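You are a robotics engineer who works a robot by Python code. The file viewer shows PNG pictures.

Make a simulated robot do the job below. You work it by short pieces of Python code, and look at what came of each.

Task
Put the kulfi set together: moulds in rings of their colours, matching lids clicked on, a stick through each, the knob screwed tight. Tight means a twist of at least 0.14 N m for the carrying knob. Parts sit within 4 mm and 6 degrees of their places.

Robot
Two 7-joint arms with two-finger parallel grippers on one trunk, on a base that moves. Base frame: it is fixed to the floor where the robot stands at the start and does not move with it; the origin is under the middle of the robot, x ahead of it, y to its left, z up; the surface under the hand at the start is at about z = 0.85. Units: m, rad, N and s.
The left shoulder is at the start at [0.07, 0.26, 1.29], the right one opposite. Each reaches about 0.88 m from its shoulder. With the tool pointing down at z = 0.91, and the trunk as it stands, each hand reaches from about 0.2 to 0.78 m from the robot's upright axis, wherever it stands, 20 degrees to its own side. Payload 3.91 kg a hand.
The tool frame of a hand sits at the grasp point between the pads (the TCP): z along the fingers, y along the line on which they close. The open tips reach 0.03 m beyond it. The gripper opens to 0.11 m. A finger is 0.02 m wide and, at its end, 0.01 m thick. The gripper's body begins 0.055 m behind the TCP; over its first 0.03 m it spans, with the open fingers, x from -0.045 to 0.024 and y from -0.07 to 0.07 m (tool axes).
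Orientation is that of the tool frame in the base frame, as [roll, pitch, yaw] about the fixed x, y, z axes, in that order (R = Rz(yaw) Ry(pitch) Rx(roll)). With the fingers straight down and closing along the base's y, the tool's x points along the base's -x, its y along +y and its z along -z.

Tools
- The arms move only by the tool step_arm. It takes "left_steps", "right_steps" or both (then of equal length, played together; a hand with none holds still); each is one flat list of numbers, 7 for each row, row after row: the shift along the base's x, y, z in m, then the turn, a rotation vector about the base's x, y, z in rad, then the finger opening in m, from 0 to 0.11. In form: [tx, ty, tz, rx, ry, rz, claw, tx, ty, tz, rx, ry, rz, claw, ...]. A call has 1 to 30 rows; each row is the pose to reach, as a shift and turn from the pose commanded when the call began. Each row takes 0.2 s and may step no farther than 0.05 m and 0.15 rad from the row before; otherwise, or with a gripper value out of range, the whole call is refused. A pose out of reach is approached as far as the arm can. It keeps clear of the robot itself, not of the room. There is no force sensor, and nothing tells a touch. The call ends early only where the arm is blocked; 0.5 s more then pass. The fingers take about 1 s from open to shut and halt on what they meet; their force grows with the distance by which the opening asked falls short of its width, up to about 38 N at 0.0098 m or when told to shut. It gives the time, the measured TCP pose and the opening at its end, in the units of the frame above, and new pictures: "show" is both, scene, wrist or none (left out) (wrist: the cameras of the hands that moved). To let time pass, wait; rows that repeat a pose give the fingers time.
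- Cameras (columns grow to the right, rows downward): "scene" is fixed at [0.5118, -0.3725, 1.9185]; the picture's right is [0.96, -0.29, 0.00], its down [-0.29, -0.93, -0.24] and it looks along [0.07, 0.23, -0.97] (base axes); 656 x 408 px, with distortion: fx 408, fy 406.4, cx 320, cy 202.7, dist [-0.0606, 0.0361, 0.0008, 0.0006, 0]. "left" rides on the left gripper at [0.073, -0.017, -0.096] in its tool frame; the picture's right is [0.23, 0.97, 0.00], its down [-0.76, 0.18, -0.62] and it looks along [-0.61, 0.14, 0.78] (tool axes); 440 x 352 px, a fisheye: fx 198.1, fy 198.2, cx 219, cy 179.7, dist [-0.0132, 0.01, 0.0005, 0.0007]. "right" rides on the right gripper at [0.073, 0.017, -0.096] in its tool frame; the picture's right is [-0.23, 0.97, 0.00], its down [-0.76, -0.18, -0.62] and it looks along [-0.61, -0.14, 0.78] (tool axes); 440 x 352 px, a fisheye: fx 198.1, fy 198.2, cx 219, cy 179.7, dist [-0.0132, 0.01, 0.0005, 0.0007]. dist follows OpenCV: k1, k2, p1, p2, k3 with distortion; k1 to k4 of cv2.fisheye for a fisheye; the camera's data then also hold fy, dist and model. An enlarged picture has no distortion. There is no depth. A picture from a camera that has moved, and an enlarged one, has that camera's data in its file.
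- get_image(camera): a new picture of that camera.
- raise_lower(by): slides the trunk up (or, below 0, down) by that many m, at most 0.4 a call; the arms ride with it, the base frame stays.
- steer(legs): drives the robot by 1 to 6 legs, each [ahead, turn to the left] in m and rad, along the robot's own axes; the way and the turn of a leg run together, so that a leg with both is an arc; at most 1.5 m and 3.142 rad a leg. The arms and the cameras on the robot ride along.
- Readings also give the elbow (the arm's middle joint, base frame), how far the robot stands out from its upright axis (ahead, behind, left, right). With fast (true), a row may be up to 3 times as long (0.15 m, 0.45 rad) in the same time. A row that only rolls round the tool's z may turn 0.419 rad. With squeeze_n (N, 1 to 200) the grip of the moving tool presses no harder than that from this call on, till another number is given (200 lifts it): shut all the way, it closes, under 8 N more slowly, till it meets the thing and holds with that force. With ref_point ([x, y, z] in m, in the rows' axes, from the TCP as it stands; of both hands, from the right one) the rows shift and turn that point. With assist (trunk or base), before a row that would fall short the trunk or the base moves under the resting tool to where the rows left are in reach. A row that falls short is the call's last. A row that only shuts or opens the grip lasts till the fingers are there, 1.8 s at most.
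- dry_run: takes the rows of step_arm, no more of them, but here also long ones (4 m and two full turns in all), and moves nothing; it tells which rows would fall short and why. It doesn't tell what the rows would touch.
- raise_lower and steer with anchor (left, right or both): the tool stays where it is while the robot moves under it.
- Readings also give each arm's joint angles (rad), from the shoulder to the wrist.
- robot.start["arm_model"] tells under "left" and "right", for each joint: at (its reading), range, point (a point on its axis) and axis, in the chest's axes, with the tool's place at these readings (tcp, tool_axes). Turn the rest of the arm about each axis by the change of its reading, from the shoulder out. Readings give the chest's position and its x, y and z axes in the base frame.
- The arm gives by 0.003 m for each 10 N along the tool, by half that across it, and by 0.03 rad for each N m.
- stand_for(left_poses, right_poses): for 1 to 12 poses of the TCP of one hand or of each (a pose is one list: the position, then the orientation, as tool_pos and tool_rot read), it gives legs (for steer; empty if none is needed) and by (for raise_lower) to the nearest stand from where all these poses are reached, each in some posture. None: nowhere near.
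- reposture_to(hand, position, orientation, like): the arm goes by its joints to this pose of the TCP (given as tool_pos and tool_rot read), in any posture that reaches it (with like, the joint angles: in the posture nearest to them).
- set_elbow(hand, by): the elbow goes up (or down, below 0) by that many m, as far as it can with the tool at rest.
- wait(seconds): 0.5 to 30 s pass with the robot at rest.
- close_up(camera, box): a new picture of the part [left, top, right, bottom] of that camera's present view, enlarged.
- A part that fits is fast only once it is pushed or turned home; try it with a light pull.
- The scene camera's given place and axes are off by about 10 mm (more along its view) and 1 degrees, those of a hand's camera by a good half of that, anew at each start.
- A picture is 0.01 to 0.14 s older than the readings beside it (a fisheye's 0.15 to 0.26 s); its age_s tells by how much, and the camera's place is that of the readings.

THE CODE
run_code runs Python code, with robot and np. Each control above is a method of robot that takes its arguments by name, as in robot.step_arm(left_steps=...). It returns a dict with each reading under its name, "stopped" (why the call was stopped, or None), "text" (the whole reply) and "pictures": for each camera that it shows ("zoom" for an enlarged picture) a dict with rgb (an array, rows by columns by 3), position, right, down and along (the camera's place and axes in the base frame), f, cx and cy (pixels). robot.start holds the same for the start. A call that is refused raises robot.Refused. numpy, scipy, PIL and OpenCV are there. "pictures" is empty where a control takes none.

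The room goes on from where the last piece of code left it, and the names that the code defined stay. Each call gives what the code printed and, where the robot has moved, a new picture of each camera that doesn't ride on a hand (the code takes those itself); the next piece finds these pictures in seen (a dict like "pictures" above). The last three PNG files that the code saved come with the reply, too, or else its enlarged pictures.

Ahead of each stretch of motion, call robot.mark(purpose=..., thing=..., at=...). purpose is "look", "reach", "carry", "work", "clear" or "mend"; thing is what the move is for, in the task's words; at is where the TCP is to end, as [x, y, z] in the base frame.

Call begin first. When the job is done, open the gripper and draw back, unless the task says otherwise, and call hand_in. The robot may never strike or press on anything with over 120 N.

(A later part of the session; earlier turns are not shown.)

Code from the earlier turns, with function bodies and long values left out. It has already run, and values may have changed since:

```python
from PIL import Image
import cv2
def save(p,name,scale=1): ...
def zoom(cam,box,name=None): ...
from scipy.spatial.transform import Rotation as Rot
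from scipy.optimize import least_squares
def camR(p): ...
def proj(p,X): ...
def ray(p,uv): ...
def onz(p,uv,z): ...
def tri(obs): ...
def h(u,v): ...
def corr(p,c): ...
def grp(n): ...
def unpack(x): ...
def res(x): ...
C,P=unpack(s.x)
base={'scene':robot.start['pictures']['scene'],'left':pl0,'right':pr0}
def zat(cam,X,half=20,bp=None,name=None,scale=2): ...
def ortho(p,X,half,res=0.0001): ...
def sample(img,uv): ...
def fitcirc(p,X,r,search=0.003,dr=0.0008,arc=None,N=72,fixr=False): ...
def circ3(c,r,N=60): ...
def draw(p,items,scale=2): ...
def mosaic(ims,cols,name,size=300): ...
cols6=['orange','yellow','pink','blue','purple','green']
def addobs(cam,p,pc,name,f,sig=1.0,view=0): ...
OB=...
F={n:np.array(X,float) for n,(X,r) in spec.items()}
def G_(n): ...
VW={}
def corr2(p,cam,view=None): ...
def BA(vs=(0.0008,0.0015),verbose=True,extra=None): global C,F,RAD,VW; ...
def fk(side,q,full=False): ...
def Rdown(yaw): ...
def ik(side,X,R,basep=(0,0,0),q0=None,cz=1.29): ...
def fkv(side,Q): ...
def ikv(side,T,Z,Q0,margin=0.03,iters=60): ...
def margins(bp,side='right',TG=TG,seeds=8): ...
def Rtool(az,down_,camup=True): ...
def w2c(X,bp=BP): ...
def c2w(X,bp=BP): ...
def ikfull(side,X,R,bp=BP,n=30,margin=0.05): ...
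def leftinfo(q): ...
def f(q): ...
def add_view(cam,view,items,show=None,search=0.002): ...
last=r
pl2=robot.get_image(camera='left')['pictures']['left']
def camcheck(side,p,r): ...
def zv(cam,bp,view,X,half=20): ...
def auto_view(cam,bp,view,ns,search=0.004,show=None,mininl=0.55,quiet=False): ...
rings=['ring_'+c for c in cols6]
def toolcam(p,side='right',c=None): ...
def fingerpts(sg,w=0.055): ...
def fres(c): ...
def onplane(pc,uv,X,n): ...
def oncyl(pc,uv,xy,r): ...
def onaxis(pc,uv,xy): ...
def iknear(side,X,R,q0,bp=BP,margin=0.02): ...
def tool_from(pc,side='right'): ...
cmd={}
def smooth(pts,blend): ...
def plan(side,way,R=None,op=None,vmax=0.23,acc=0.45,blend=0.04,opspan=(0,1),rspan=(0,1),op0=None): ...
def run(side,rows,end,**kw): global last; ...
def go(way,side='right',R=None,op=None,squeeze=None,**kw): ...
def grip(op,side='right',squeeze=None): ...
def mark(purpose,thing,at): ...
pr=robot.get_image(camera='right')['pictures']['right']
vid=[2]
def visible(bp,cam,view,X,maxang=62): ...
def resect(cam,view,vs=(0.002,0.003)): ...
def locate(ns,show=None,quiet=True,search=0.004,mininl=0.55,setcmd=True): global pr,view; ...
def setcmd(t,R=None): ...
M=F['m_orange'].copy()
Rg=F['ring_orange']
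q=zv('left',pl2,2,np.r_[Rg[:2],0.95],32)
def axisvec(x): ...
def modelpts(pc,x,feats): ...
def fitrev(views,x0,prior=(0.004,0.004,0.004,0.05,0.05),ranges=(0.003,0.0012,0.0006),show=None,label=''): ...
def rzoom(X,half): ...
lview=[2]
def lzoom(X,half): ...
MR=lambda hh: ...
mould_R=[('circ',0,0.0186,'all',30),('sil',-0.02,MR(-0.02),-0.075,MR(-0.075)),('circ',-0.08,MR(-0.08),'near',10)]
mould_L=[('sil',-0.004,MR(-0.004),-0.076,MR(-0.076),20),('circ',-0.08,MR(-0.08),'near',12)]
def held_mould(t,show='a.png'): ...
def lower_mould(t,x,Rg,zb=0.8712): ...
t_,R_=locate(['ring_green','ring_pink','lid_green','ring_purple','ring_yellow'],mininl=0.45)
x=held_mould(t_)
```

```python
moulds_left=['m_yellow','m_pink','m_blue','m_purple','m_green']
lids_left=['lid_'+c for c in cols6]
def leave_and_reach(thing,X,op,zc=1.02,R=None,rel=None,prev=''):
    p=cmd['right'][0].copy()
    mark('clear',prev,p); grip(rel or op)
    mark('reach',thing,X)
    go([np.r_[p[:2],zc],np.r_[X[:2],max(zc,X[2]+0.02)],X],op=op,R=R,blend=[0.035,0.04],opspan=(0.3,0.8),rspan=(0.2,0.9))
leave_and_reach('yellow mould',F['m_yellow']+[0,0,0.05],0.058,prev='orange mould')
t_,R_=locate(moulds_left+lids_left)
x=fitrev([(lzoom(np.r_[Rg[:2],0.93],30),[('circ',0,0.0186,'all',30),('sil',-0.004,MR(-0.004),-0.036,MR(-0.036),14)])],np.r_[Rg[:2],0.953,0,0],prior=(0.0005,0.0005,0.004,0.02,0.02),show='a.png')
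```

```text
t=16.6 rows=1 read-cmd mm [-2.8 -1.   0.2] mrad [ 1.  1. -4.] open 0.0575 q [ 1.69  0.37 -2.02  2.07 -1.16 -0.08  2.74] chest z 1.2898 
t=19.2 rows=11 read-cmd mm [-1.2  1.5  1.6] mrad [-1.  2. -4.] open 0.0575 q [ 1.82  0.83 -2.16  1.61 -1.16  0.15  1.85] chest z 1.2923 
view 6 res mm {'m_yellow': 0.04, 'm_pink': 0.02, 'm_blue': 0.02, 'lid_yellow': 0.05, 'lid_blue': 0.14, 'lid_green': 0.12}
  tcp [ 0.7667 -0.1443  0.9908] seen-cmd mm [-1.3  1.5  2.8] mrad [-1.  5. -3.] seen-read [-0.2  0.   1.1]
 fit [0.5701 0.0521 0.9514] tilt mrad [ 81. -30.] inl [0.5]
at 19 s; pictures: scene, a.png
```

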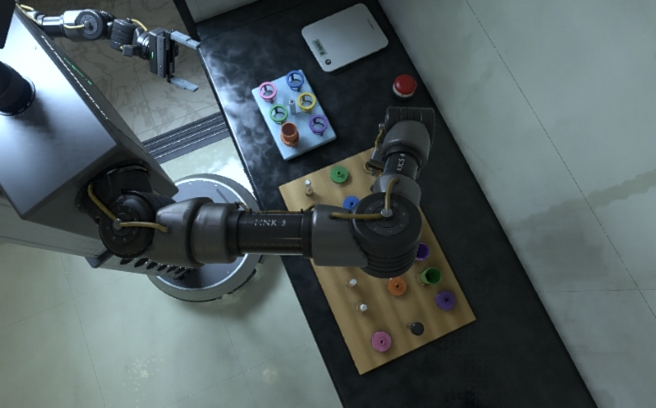

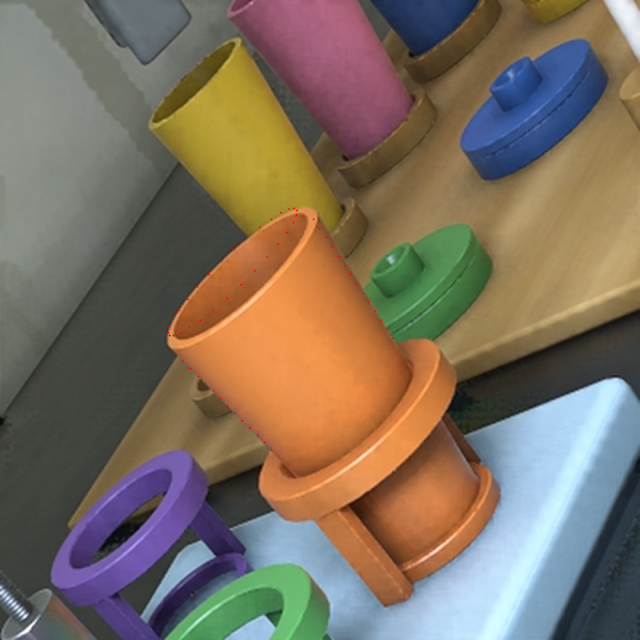

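```python
def szoom(X,half=22): return corr2(zv('scene',base['scene'],None,X,half),'scene')
def rim2(X,r=0.0186,lsearch=0.008):
    ps=szoom(X); fs=fitcirc(ps,X,r,search=0.003,dr=0.0002)
    pl=lzoom(X,20); fl=fitcirc(pl,X,r,search=lsearch,dr=0.0002)
    Y,e=tri([(ps,proj(ps,fs['c'])[0]),(pl,proj(pl,fl['c'])[0])]); return Y,e[0],fs['inl'],fl['inl']
print(rim2(np.r_[F['ring_orange'][:2],0.952]),F['ring_orange'])
```

```text
(array([0.5698, 0.0519, 0.9501]), np.float64(0.000407279930750953), np.float64(1.0), np.float64(0.3472222222222222)) [0.5701 0.0526 0.909 ]
at 19 s; pictures: 203_zoom.png, 204_zoom.png
```

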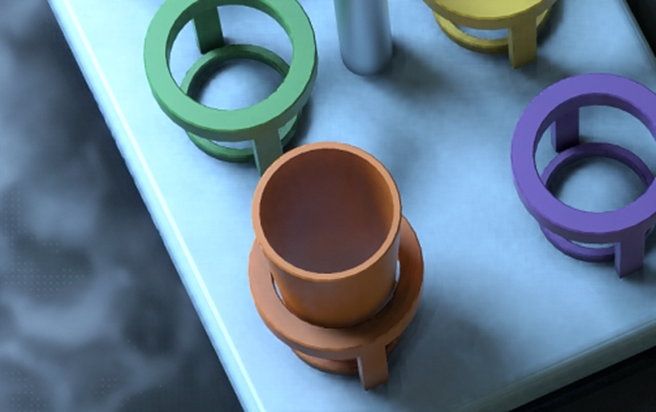

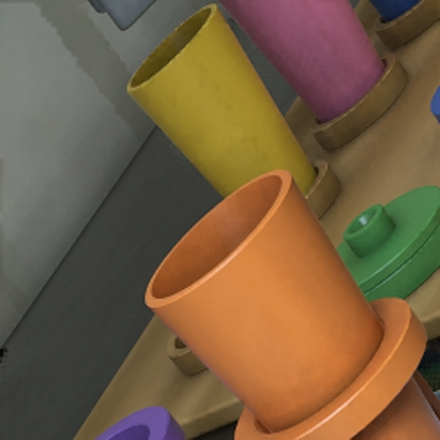

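```python
def relocate_left(ns,search=0.006):
    global pl2
    vid[0]+=1; v=vid[0]; old=corr2(pl2,'left',lview[0])
    pl2=robot.get_image(camera='left')['pictures']['left']
    # start from the last known camera pose
    raw=corr(pl2,C['left']); VW['left',v]=np.r_[camR(raw).T@(old['position']-raw['position']),Rot.from_matrix(camR(raw).T@camR(old)).as_rotvec()]
    n0=len(OB); auto_view('left',pl2,v,ns,search=search,mininl=0.42,quiet=False)
    for o in OB[n0:]: o['sig']=2.0
    e=resect('left',v); lview[0]=v; new=corr2(pl2,'left',v)
    print(e,'moved',((new['position']-old['position'])*1000).round(1),(Rot.from_matrix(camR(new)@camR(old).T).as_rotvec()*1000).round(1))
pl=lzoom(np.r_[F['ring_orange'][:2],0.952],20)
print(pl['position'],corr2(pl2,'left',2)['position'],last['left_tool_pos'],last['left_tool_rot'])
print(onaxis(pl,(287,171),F['ring_orange']),onaxis(pl,(148,303),F['ring_orange']))
relocate_left(['ring_pink','ring_blue','ring_green','ring_yellow','ring_purple','lid_blue'])
```

```text
[0.2583 0.307  1.0591] [0.2592 0.3075 1.0604] [0.3665, 0.2776, 1.0066] [-1.555, -0.598, -2.334]
(np.float64(0.9497), np.float64(0.0217)) (np.float64(0.9491), np.float64(0.0191))
ring_pink d=[ 0.6 -0. ] r=25.24 inl=0.57
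ring_blue d=[ 0.5 -0.1] r=25.34 inl=0.51
ring_green d=[0.6 0.1] r=25.35 inl=0.62
ring_yellow d=[ 1.2 -0.4] r=25.61 inl=0.39 (left out)
ring_purple d=[ 0.7 -0.5] r=25.64 inl=0.44
lid_blue d=[ 0.5 -0.4] r=24.00 inl=0.50
{'ring_pink': 0.02, 'ring_blue': 0.1, 'ring_green': 0.12, 'ring_purple': 0.09, 'lid_blue': 0.07} moved [ 0.3 -0.3 -0.6] [ 0.1 -0.5 -0.3]
at 19 s; pictures: 210_zoom.png, 211_zoom.png, 212_zoom.png
```

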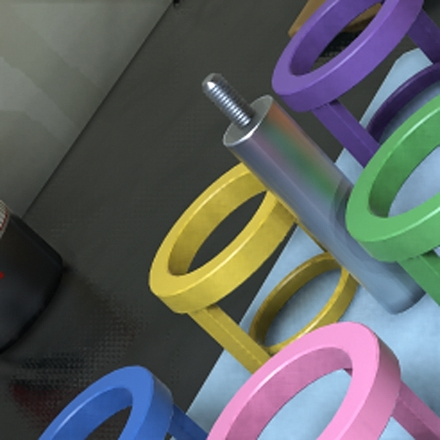

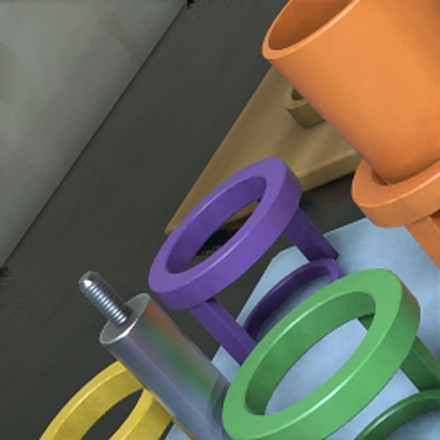

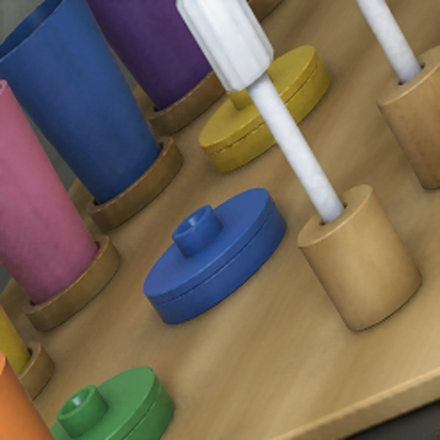

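```python
LP={k:corr2(pl2,'left',lview[0])[k] for k in ('position','right','down','along')}
def lzoom(X,half):
    u,v=proj({**pl2,**LP},X)[0]
    return {**zoom('left',[max(0,round(u-half)),max(0,round(v-half)),min(440,round(u+half)),min(352,round(v+half))]),**LP}
print(rim2(np.r_[F['ring_orange'][:2],0.950]))
placed=['orange']
def carry_mould(c,t,zc=1.062):
    global Rg
    setcmd(t); M=F['m_'+c].copy(); Rg=F['ring_'+c]
    mark('reach',c+' mould',M+[0,0,0.008]); go([M+[0,0,0.008]])
    r=grip(0.0,squeeze=15); assert 0.036<r['right_opening']<0.043
    moulds_left.remove('m_'+c)
    mark('carry',c+' mould',np.r_[Rg[:2],0.958])
    go([np.r_[M[:2],zc],np.r_[Rg[:2],zc+0.008],np.r_[Rg[:2],1.015]],blend=[0.07,0.022])
    t,R=locate(rings+['lid_green','lid_blue'],mininl=0.45)
    x=held_mould(t); print('rim-tcp',x[:3]-t,'bottom-ring',x[:3]-axisvec(x)*0.08-Rg)
    return t,x
t_,x=carry_mould('yellow',t_)
```

```text
(array([0.5701, 0.052 , 0.9509]), np.float64(0.00016967928262894943), np.float64(1.0), np.float64(0.6944444444444444))
t=20.5 rows=4 read-cmd mm [-2.7 -0.9 -2.1] mrad [-1.  2. -4.] open 0.0575 q [ 1.71  0.82 -2.16  1.57 -1.09  0.1   1.83] chest z 1.2923 
t=21.6 rows=1 read-cmd mm [-2.4 -1.  -1.8] mrad [ 0.  3. -4.] open 0.0399 q [ 1.72  0.82 -2.16  1.56 -1.09  0.1   1.82] chest z 1.2923 
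t=24.7 rows=13 read-cmd mm [-4.2 -0.9 -3.2] mrad [-1.  3. -2.] open 0.04 q [ 1.8   0.2  -2.02  1.66 -1.15  0.2   2.53] chest z 1.2913 
view 8 res mm {'ring_orange': 0.23, 'ring_yellow': 0.07, 'ring_pink': 0.06, 'ring_blue': 0.11, 'ring_purple': 0.09, 'ring_green': 0.15, 'lid_green': 0.04}
  tcp [0.6403 0.1365 1.0125] seen-cmd mm [-1.5 -2.3 -2.5] mrad [-2.  2. -3.] seen-read [ 2.7 -1.3  0.7]
 fit [0.6403 0.1364 1.0069] tilt mrad [-14.   0.] inl [0.74, 0.81]
rim-tcp [ 0.     -0.     -0.0056] bottom-ring [-0.0003 -0.0023  0.0178]
at 25 s; pictures: scene, a.png
```

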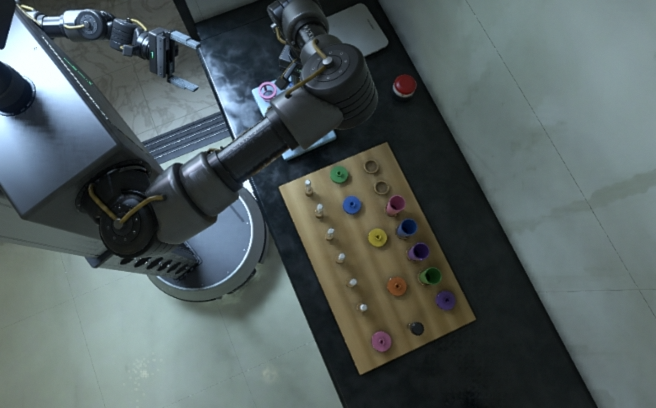

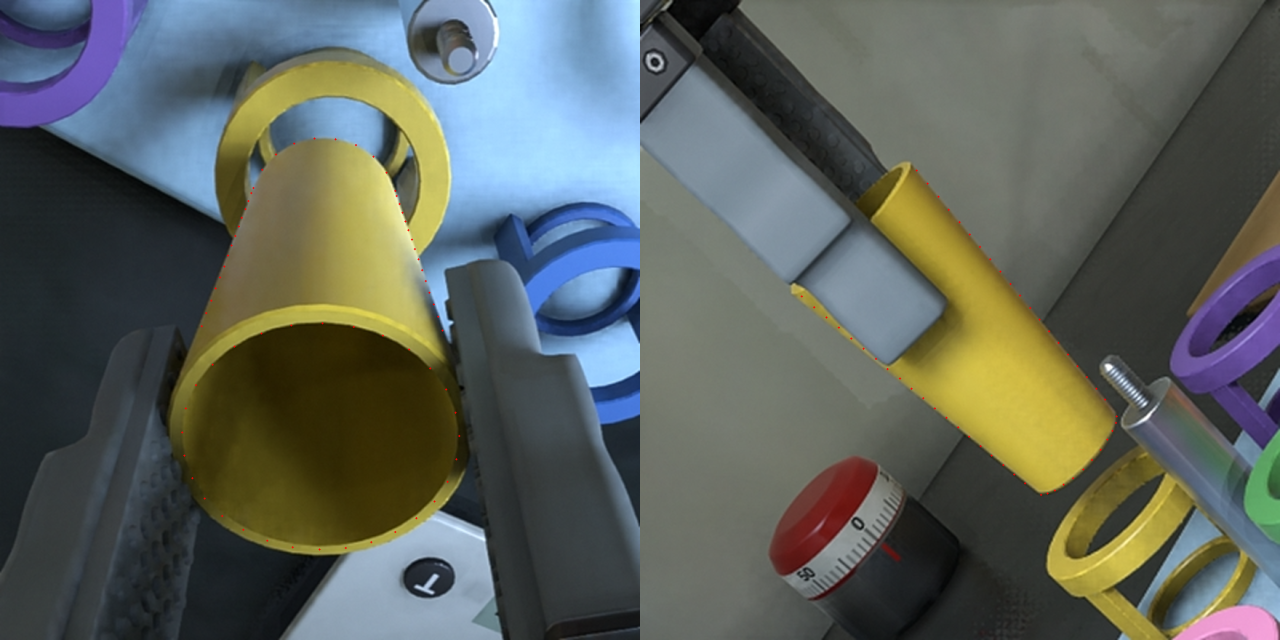

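```python
def seat_mould(c,t,x):
    lower_mould(t,x,Rg,zb=0.8700)
    t,R=locate(rings+['lid_green','lid_blue'],mininl=0.45)
    X=t+(x[:3]-t_before[0]); 
    x=fitrev([(rzoom(X-[0,0,0.015],58),[('circ',0,0.0186,'all',30),('sil',-0.018,MR(-0.018),-0.036,MR(-0.036),8)]),(lzoom(X-[0,0,0.03],34),[('sil',-0.004,MR(-0.004),-0.034,MR(-0.034),12)])],np.r_[X,0,0],show='b.png')
    print('rim-ring',x[:3]-Rg); return t,x
t_before=[t_.copy()]
t_,x=seat_mould('yellow',t_,x)
```

```text
t=26.2 rows=6 read-cmd mm [-0.1  1.2  2. ] mrad [-4.  3. -4.] open 0.04 q [ 1.7   0.18 -2.06  1.59 -1.11  0.12  2.49] chest z 1.2913 
view 9 res mm {'ring_yellow': 0.03, 'ring_pink': 0.08, 'ring_blue': 0.08, 'ring_purple': 0.15, 'ring_green': 0.17}
  tcp [0.6421 0.1396 0.9607] seen-cmd mm [1.3 0.8 5.1] mrad [-1.  2. -3.] seen-read [ 1.3 -0.4  3.1]
 fit [0.6417 0.1392 0.9566] tilt mrad [-27. -27.] inl [0.57, 0.42]
rim-ring [-0.0001  0.0005  0.0475]
at 26 s; pictures: scene, b.png
```

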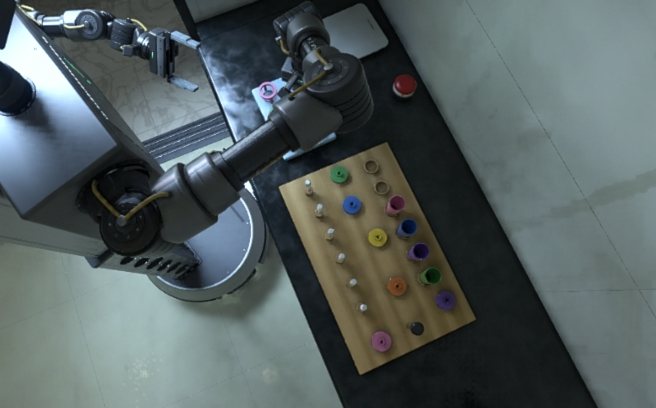

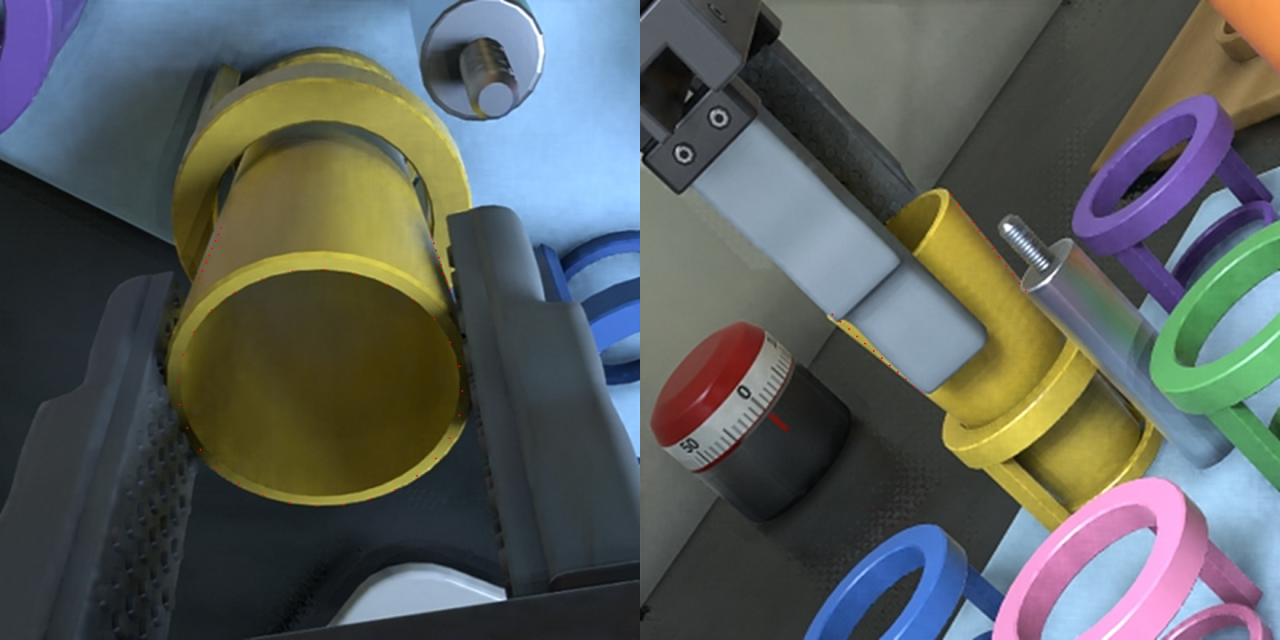

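```python
q=lzoom(np.r_[Rg[:2],0.885],13); save(q,'a.png',2)
q2=rzoom(np.r_[Rg[:2],0.9],35); save(q2,'c.png',2)
X=t_-[0,0,0.0056]
x=fitrev([(rzoom(X-[0,0,0.015],58),[('circ',0,0.0186,'all',30),('circ',0,0.0204,'far',14),('sil',-0.018,MR(-0.018),-0.036,MR(-0.036),8)]),(lzoom(X-[0,0,0.03],34),[('sil',-0.004,MR(-0.004),-0.065,MR(-0.065),24)])],np.r_[X,-0.014,0],show='b.png',ranges=(0.001,0.0006,0.0005))
print(x[:3]-t_, x[:3]-axisvec(x)*0.08-Rg)
```

```text
fit [0.6424 0.1397 0.9542] tilt mrad [-2.  4.] inl [0.85, 0.42]
[ 0.0003  0.0002 -0.0065] [ 0.0008  0.0007 -0.0348]
at 26 s; pictures: a.png, c.png, b.png
```

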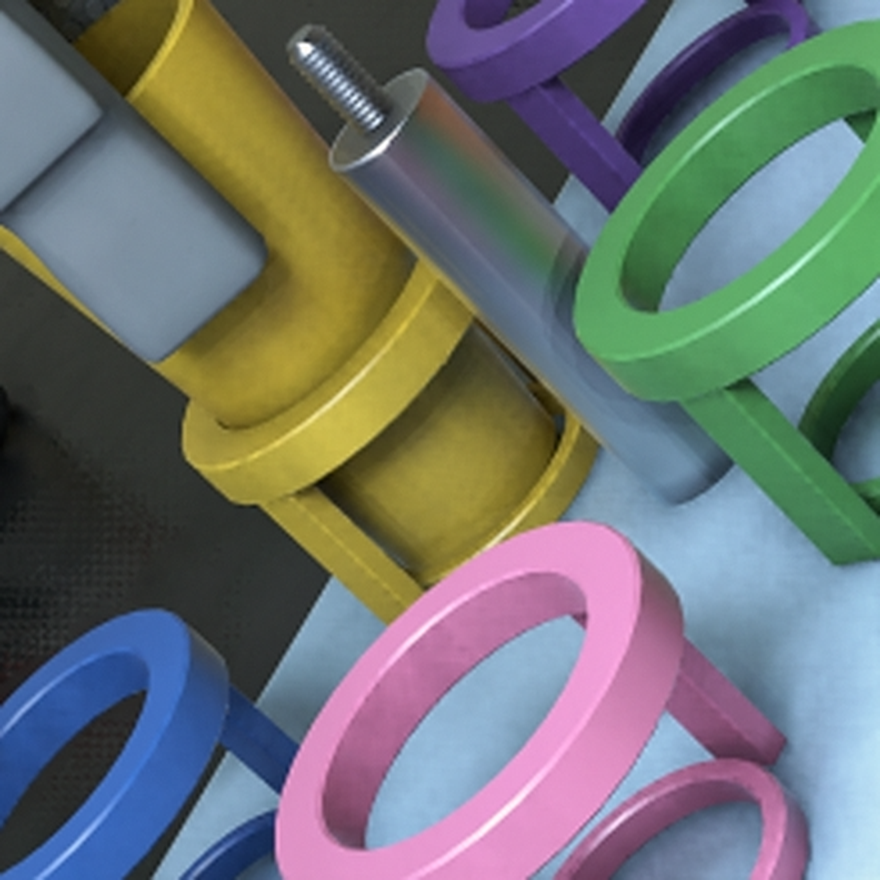

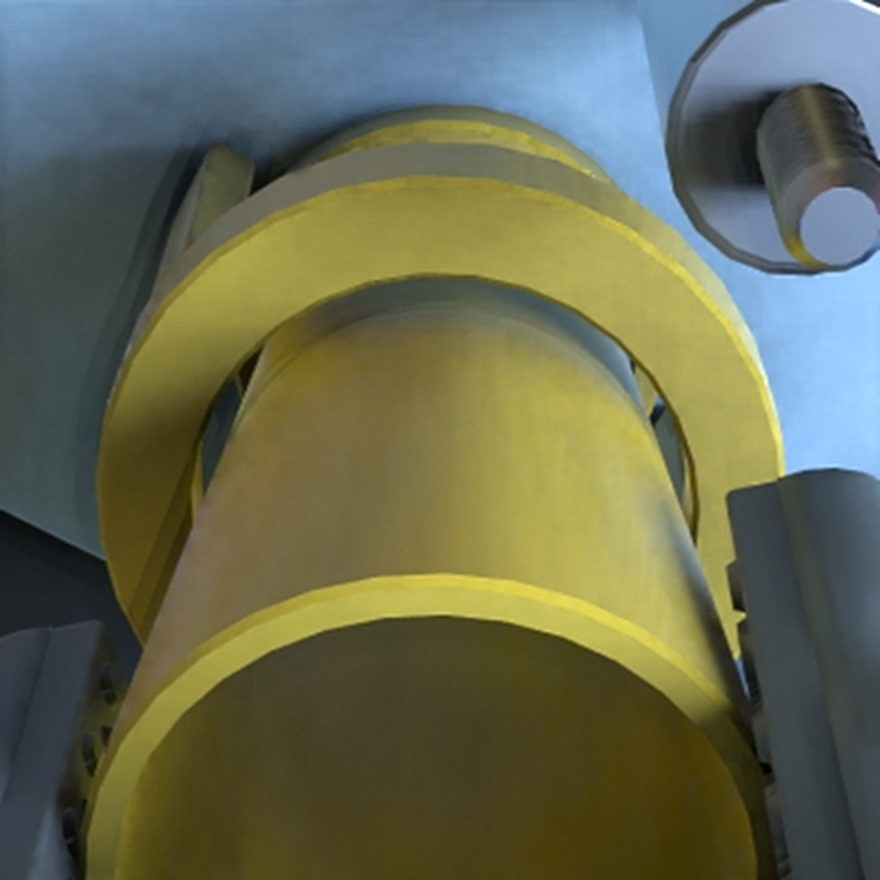

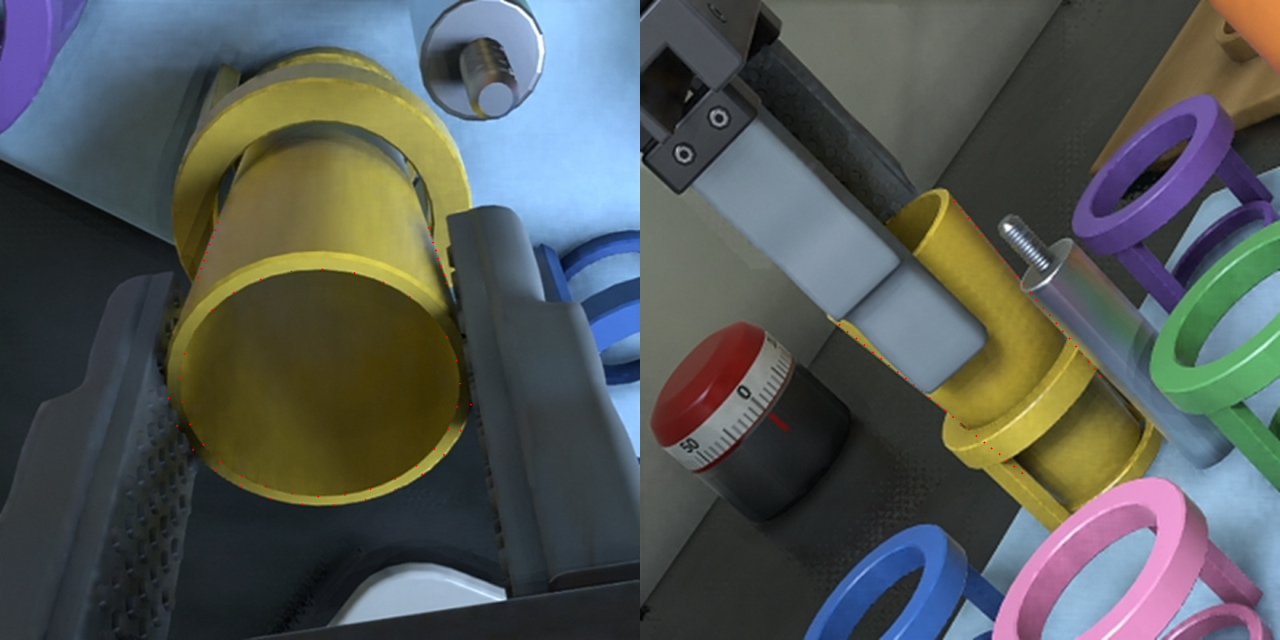

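```python
qa=lzoom(np.r_[Rg[:2],0.945],13)
mark('clear','yellow mould',cmd['right'][0]); grip(0.058)
qb=lzoom(np.r_[Rg[:2],0.945],13)
Image.fromarray(np.hstack([cv2.resize(q['rgb'],None,fx=1.6,fy=1.6) for q in (qa,qb)])).save('a.png')
t2,R_=locate(rings+['lid_green','lid_blue'],mininl=0.45)
X=np.r_[Rg[:2],0.951]
x=fitrev([(rzoom(X-[0,0,0.015],58),[('circ',0,0.0186,'all',30),('circ',0,0.0204,'far',14),('sil',-0.018,MR(-0.018),-0.036,MR(-0.036),8)]),(lzoom(X-[0,0,0.03],34),[('sil',-0.004,MR(-0.004),-0.065,MR(-0.065),24),('circ',0,0.0204,'far',14)])],np.r_[X,0,0],show='b.png',ranges=(0.001,0.0006,0.0005),prior=(0.004,0.004,0.004,0.01,0.01))
```

```text
t=26.7 rows=1 read-cmd mm [-0.6  0.4 -0.9] mrad [-4.  3. -4.] open 0.0578 q [ 1.7   0.18 -2.06  1.59 -1.11  0.12  2.49] chest z 1.2912 
view 10 res mm {'ring_yellow': 0.03, 'ring_pink': 0.13, 'ring_blue': 0.23, 'ring_purple': 0.1, 'ring_green': 0.22}
  tcp [0.6411 0.1399 0.9565] seen-cmd mm [0.2 1.1 0.9] mrad [-1.  1. -2.] seen-read [0.8 0.7 1.8]
 fit [0.6426 0.1391 0.9515] tilt mrad [9. 3.] inl [0.97, 0.34]
at 27 s; pictures: scene, a.png, b.png
```

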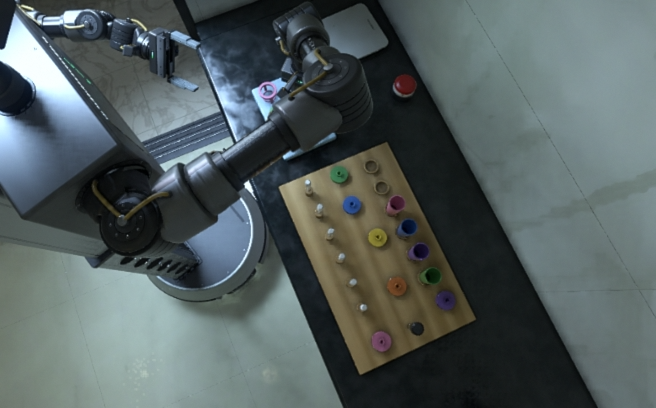

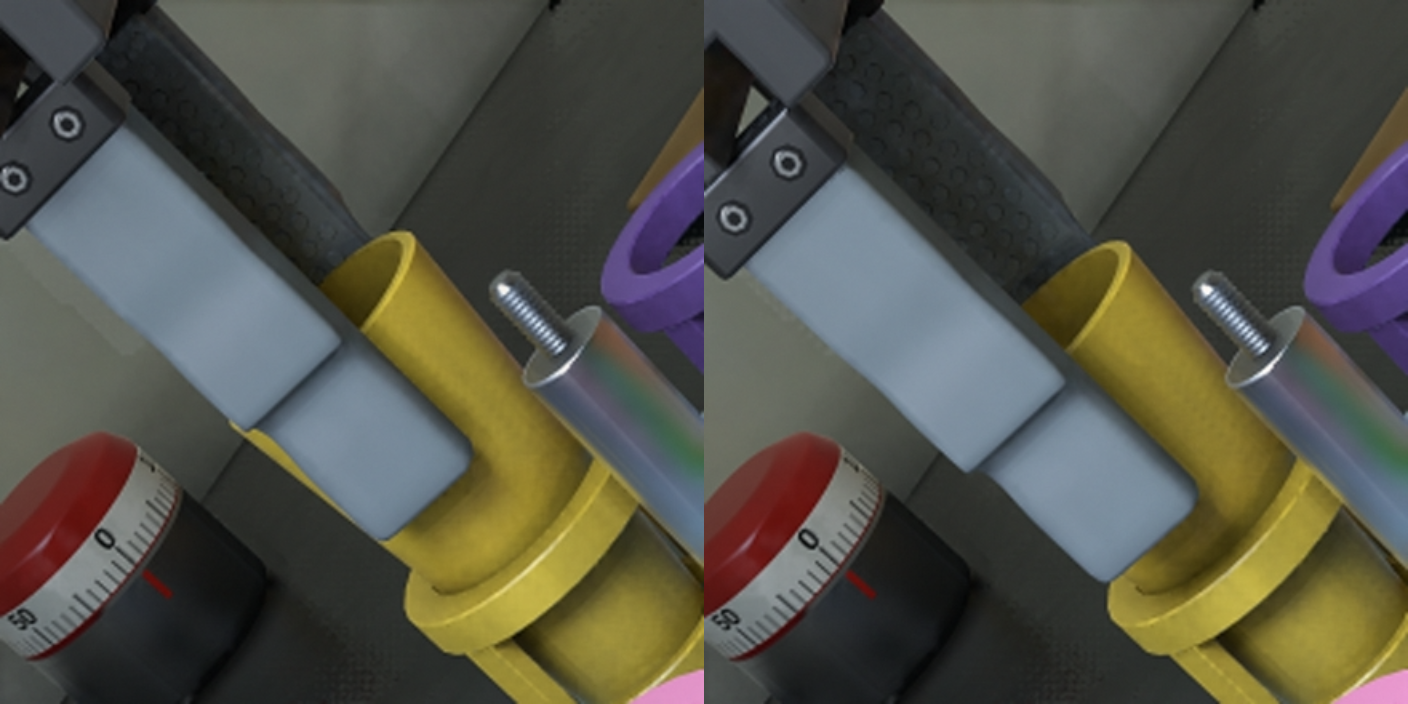

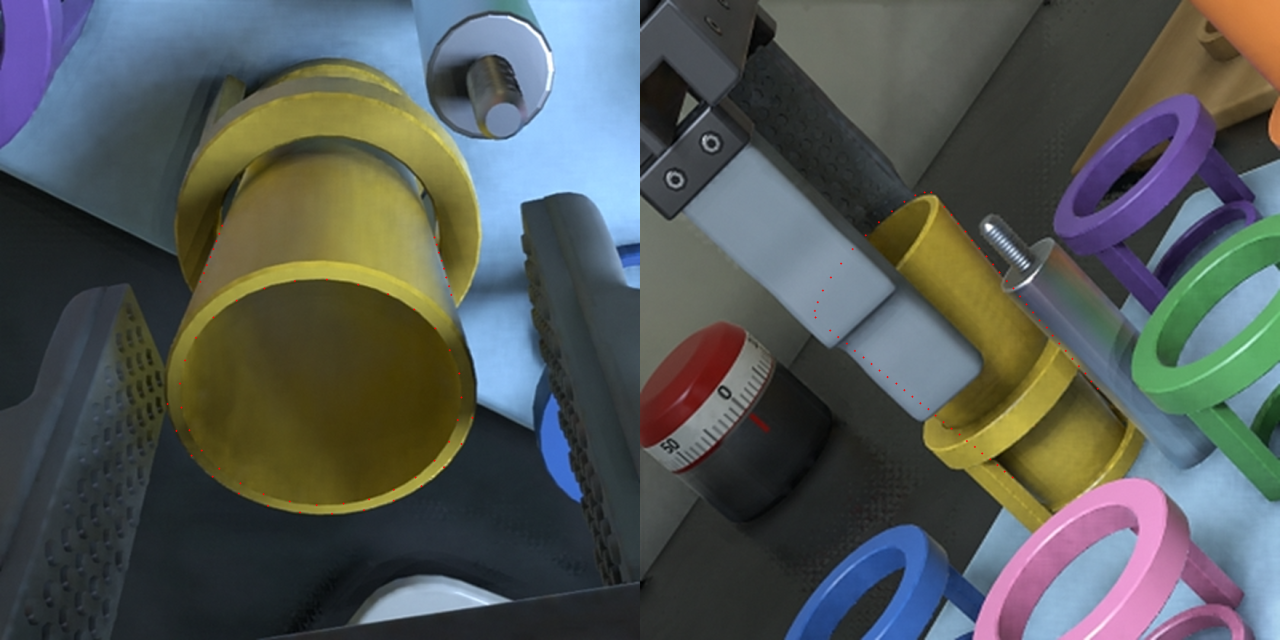

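```python
placed.append('yellow')
def reach(thing,X,op,zc=1.02,R=None):
    p=cmd['right'][0].copy(); mark('reach',thing,X)
    go([np.r_[p[:2],zc],np.r_[X[:2],max(zc,X[2]+0.02)],X],op=op,R=R,blend=[0.035,0.04],opspan=(0.3,0.8),rspan=(0.2,0.9))
setcmd(t2)
reach('pink mould',F['m_pink']+[0,0,0.05],0.058)
t_,R_=locate(moulds_left+lids_left)
t_,x=carry_mould('pink',t_)
```

```text
t=29.8 rows=13 read-cmd mm [ 0.4  0.7 -0.5] mrad [-3.  4. -4.] open 0.0578 q [ 1.86  0.95 -2.21  1.57 -1.17  0.17  1.69] chest z 1.2886 
view 11 res mm {'m_pink': 0.04, 'm_blue': 0.02, 'm_purple': 0.03, 'lid_yellow': 0.07, 'lid_blue': 0.11, 'lid_green': 0.12}
  tcp [ 0.7769 -0.2103  0.9877] seen-cmd mm [ 1.3  0.8 -0.3] mrad [-1.  4. -2.] seen-read [0.8 0.1 0.1]
t=31.0 rows=4 read-cmd mm [-1.3  0.9 -0.5] mrad [-4.  3. -4.] open 0.0578 q [ 1.74  0.95 -2.17  1.54 -1.11  0.11  1.67] chest z 1.2886 
t=32.5 rows=1 read-cmd mm [ 0.5  0.7 -1.3] mrad [-3.  4. -4.] open 0.0399 q [ 1.73  0.95 -2.17  1.53 -1.11  0.11  1.67] chest z 1.2886 
t=36.2 rows=16 read-cmd mm [-0.8 -1.5 -1.6] mrad [-4.  3. -4.] open 0.0399 q [ 1.8   0.01 -1.95  1.72 -1.17  0.17  2.8 ] chest z 1.2896 
view 12 res mm {'ring_orange': 0.28, 'ring_pink': 0.16, 'ring_purple': 0.16, 'ring_green': 0.19, 'lid_green': 0.05}
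  tcp [0.5493 0.1982 1.0135] seen-cmd mm [ 1.3 -2.1 -1.5] mrad [-2. -2. -5.] seen-read [ 2.1 -0.6  0.1]
 fit [0.5497 0.1974 1.0082] tilt mrad [-7.  2.] inl [0.68, 0.75]
rim-tcp [ 0.0003 -0.0008 -0.0053] bottom-ring [ 0.0022 -0.0031  0.0192]
at 36 s; pictures: scene, a.png
```

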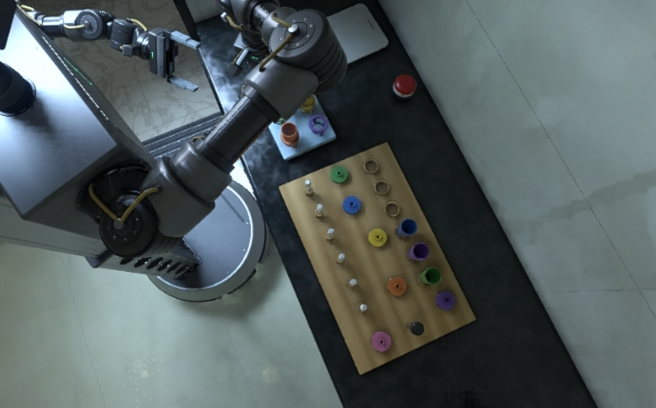

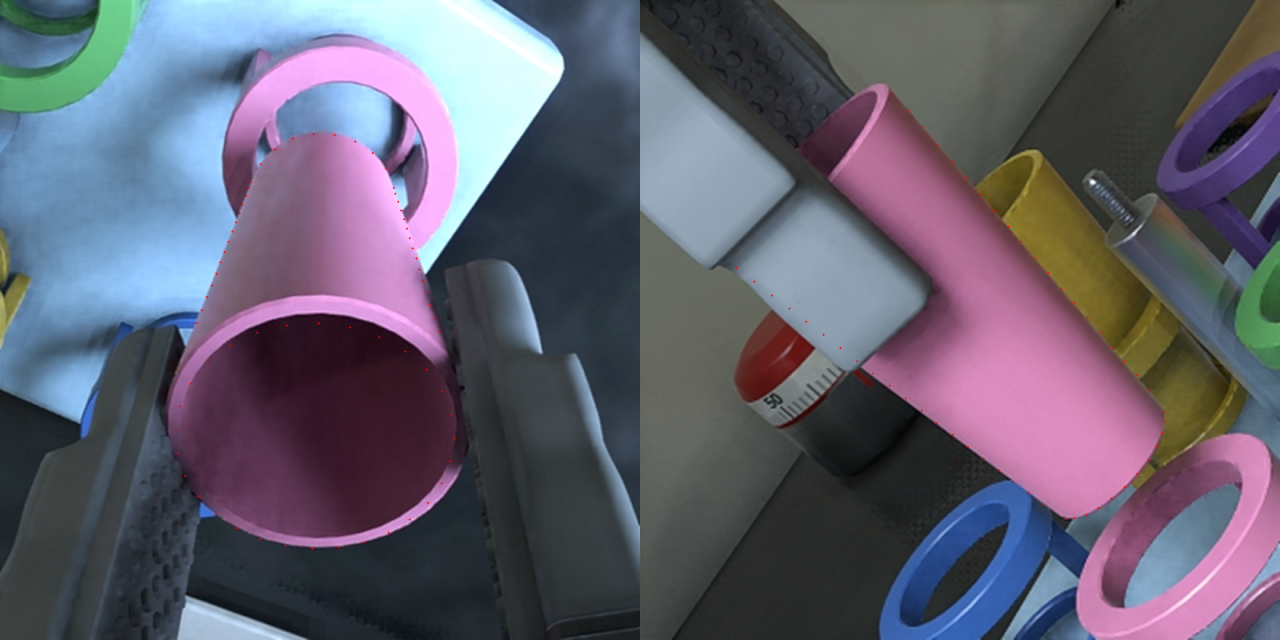

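```python
def mfeats(Lm):
    R_=[('circ',0,0.0186,'all',30),('circ',0,0.0204,'far',14),('circ',0,0.0204,'near',10),('sil',-0.02,MR(-0.02),-0.074,MR(-0.074))]
    L_=[('sil',-0.004,MR(-0.004),-0.074,MR(-0.074),20),('circ',0,0.0204,'far',12)]
    return R_,L_
X=t_-[0,0,0.0075]
vr,vl=rzoom(X-[0,0,0.025],58),lzoom(X-[0,0,0.04],40)
a_,b_=mfeats(0.08)
x=fitrev([(vr,a_),(vl,b_)],np.r_[X,0,0],show='a.png',ranges=(0.0015,0.0008,0.0005))
print(x[:3]-t_)
xb=fitrev([(vr,[('circ',0,0.0146,'near',14)]),(vl,[('circ',0,0.0146,'near',14)])],np.r_[x[:3]-axisvec(x)*0.079,x[3:]],prior=(0.0002,0.0002,0.005,0.001,0.001),show='b.png')
print('length',x[2]-xb[2])
```

```text
fit [0.5494 0.1978 1.0058] tilt mrad [-14.   7.] inl [0.83, 0.67]
[ 0.     -0.0004 -0.0077]
 fit [0.5502 0.1971 0.9281] tilt mrad [-14.   7.] inl [0.93, 0.93]
length 0.07764347285922557
at 36 s; pictures: a.png, b.png
```

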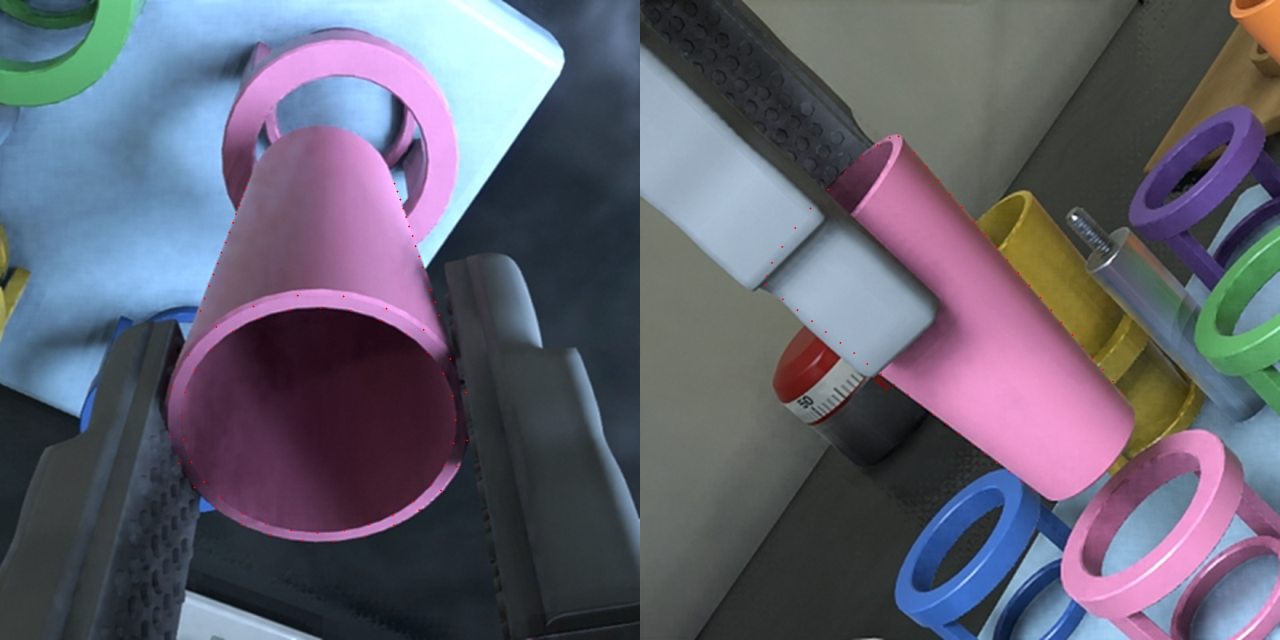

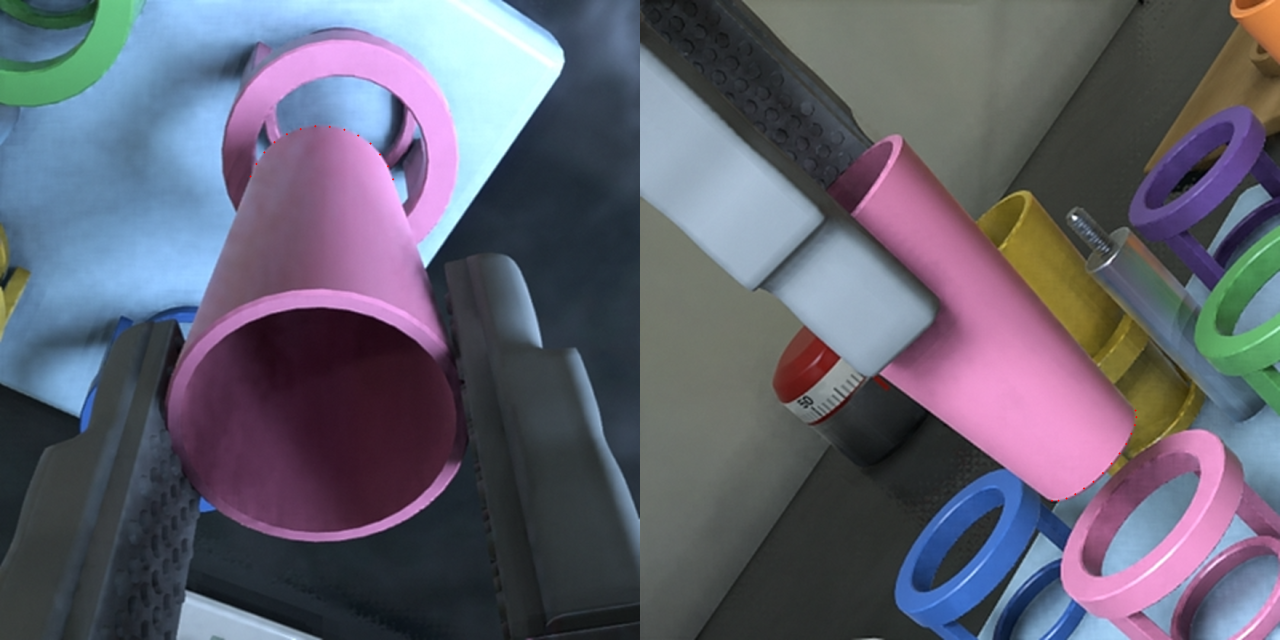

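```python
def held_mould(t,show='a.png'):
    X=t-[0,0,0.0075]; a_,b_=mfeats(0.078)
    a_.append(('circ',-0.0777,0.0146,'near',12)); b_.append(('circ',-0.0777,0.0146,'near',12))
    return fitrev([(rzoom(X-[0,0,0.025],58),a_),(lzoom(X-[0,0,0.04],40),b_)],np.r_[X,0,0],show=show,ranges=(0.0015,0.0008,0.0005))
def seat_mould(t,x):
    off=x[:3]-t
    setcmd(t); foot=x[:3]-axisvec(x)*0.074; d=Rg[:2]-foot[:2]; dz=0.9508-x[2]
    go([t+np.r_[d,-0.012],t+np.r_[d,dz]],blend=0.008,vmax=0.08,acc=0.25)
    t,R=locate(rings+['lid_green','lid_blue'],mininl=0.45)
    print('rim about',t+off,'rim-ring',t+off-Rg); return t
t_=seat_mould(t_,x)
q=lzoom(np.r_[Rg[:2],0.915],30); save(q,'a.png',1.5)
```

```text
t=37.9 rows=6 read-cmd mm [-2.3  1.   2. ] mrad [-4.  3. -4.] open 0.0399 q [ 1.69 -0.02 -2.    1.67 -1.13  0.08  2.77] chest z 1.2896 
view 13 res mm {'ring_orange': 0.33, 'ring_purple': 0.19, 'ring_green': 0.19}
  tcp [0.5466 0.2012 0.9608] seen-cmd mm [-0.4 -0.1  2.3] mrad [ 1. -2. -5.] seen-read [ 1.9 -1.1  0.3]
rim about [0.5467 0.2008 0.9531] rim-ring [-0.0014  0.0004  0.0441]
at 38 s; pictures: scene, a.png
```

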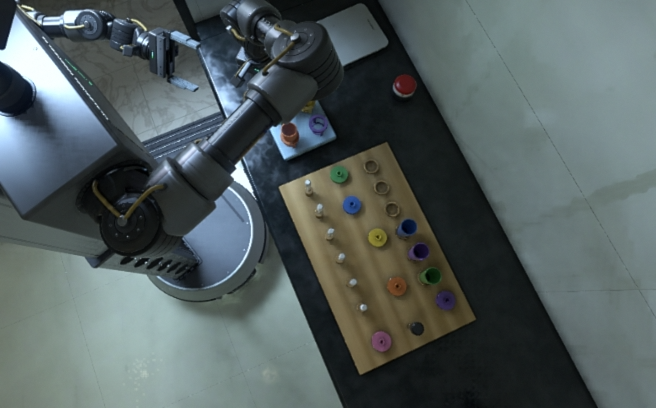

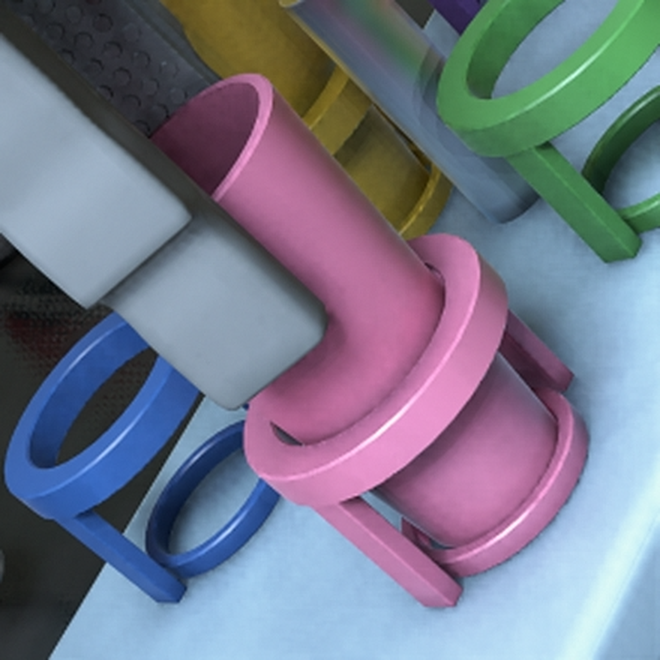

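```python
def next_mould(prev,c):
    placed.append(prev)
    leave_and_reach(c+' mould',F['m_'+c]+[0,0,0.05],0.058,prev=prev+' mould')
    print(prev,'rim',rim2(np.r_[F['ring_'+prev][:2],0.951]))
    t,R=locate(moulds_left+lids_left)
    return carry_mould(c,t)
t_,x=next_mould('pink','blue')
```

```text
t=38.5 rows=1 read-cmd mm [-2.4  1.8  1.2] mrad [-4.  3. -4.] open 0.0579 q [ 1.69 -0.02 -2.    1.67 -1.13  0.08  2.77] chest z 1.2896 
t=42.1 rows=16 read-cmd mm [-1.2  0.4 -0.3] mrad [-3.  4. -4.] open 0.0579 q [ 1.89  1.06 -2.25  1.51 -1.18  0.18  1.52] chest z 1.2898 
pink rim (array([0.5471, 0.2001, 0.9509]), np.float64(8.169271490646964e-05), np.float64(1.0), np.float64(0.75))
view 14 res mm {'m_blue': 0.07, 'm_purple': 0.07, 'm_green': 0.03, 'lid_yellow': 0.03, 'lid_blue': 0.07, 'lid_purple': 0.06, 'lid_green': 0.05}
  tcp [ 0.7803 -0.2746  0.9901] seen-cmd mm [-3.   1.8  2. ] mrad [-1.  6. -3.] seen-read [-1.8  1.4  2.3]
t=43.4 rows=4 read-cmd mm [ 0.5  1.7 -0.6] mrad [-4.  3. -4.] open 0.0579 q [ 1.74  1.04 -2.18  1.44 -1.11  0.14  1.49] chest z 1.2922 
t=45.0 rows=1 read-cmd mm [ 0.1  1.2 -1.1] mrad [-3.  4. -4.] open 0.0398 q [ 1.74  1.05 -2.18  1.44 -1.11  0.14  1.49] chest z 1.2922 
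t=48.9 rows=17 read-cmd mm [ 0.7  0.1 -1.7] mrad [-4.  3. -4.] open 0.0398 q [ 1.77  0.01 -1.98  1.4  -1.21  0.26  2.48] chest z 1.2894 
view 15 res mm {'ring_blue': 0.15, 'ring_purple': 0.05, 'ring_green': 0.18}
  tcp [0.6327 0.2116 1.0152] seen-cmd mm [ 1.9 -0.9  0.2] mrad [-0.  2. -2.] seen-read [ 1.2 -1.   1.9]
 fit [0.6323 0.2106 1.0081] tilt mrad [-4.  5.] inl [0.84, 0.61]
rim-tcp [-0.0004 -0.001  -0.0071] bottom-ring [ 0.0018 -0.0023  0.0191]
at 49 s; pictures: scene, a.png
```

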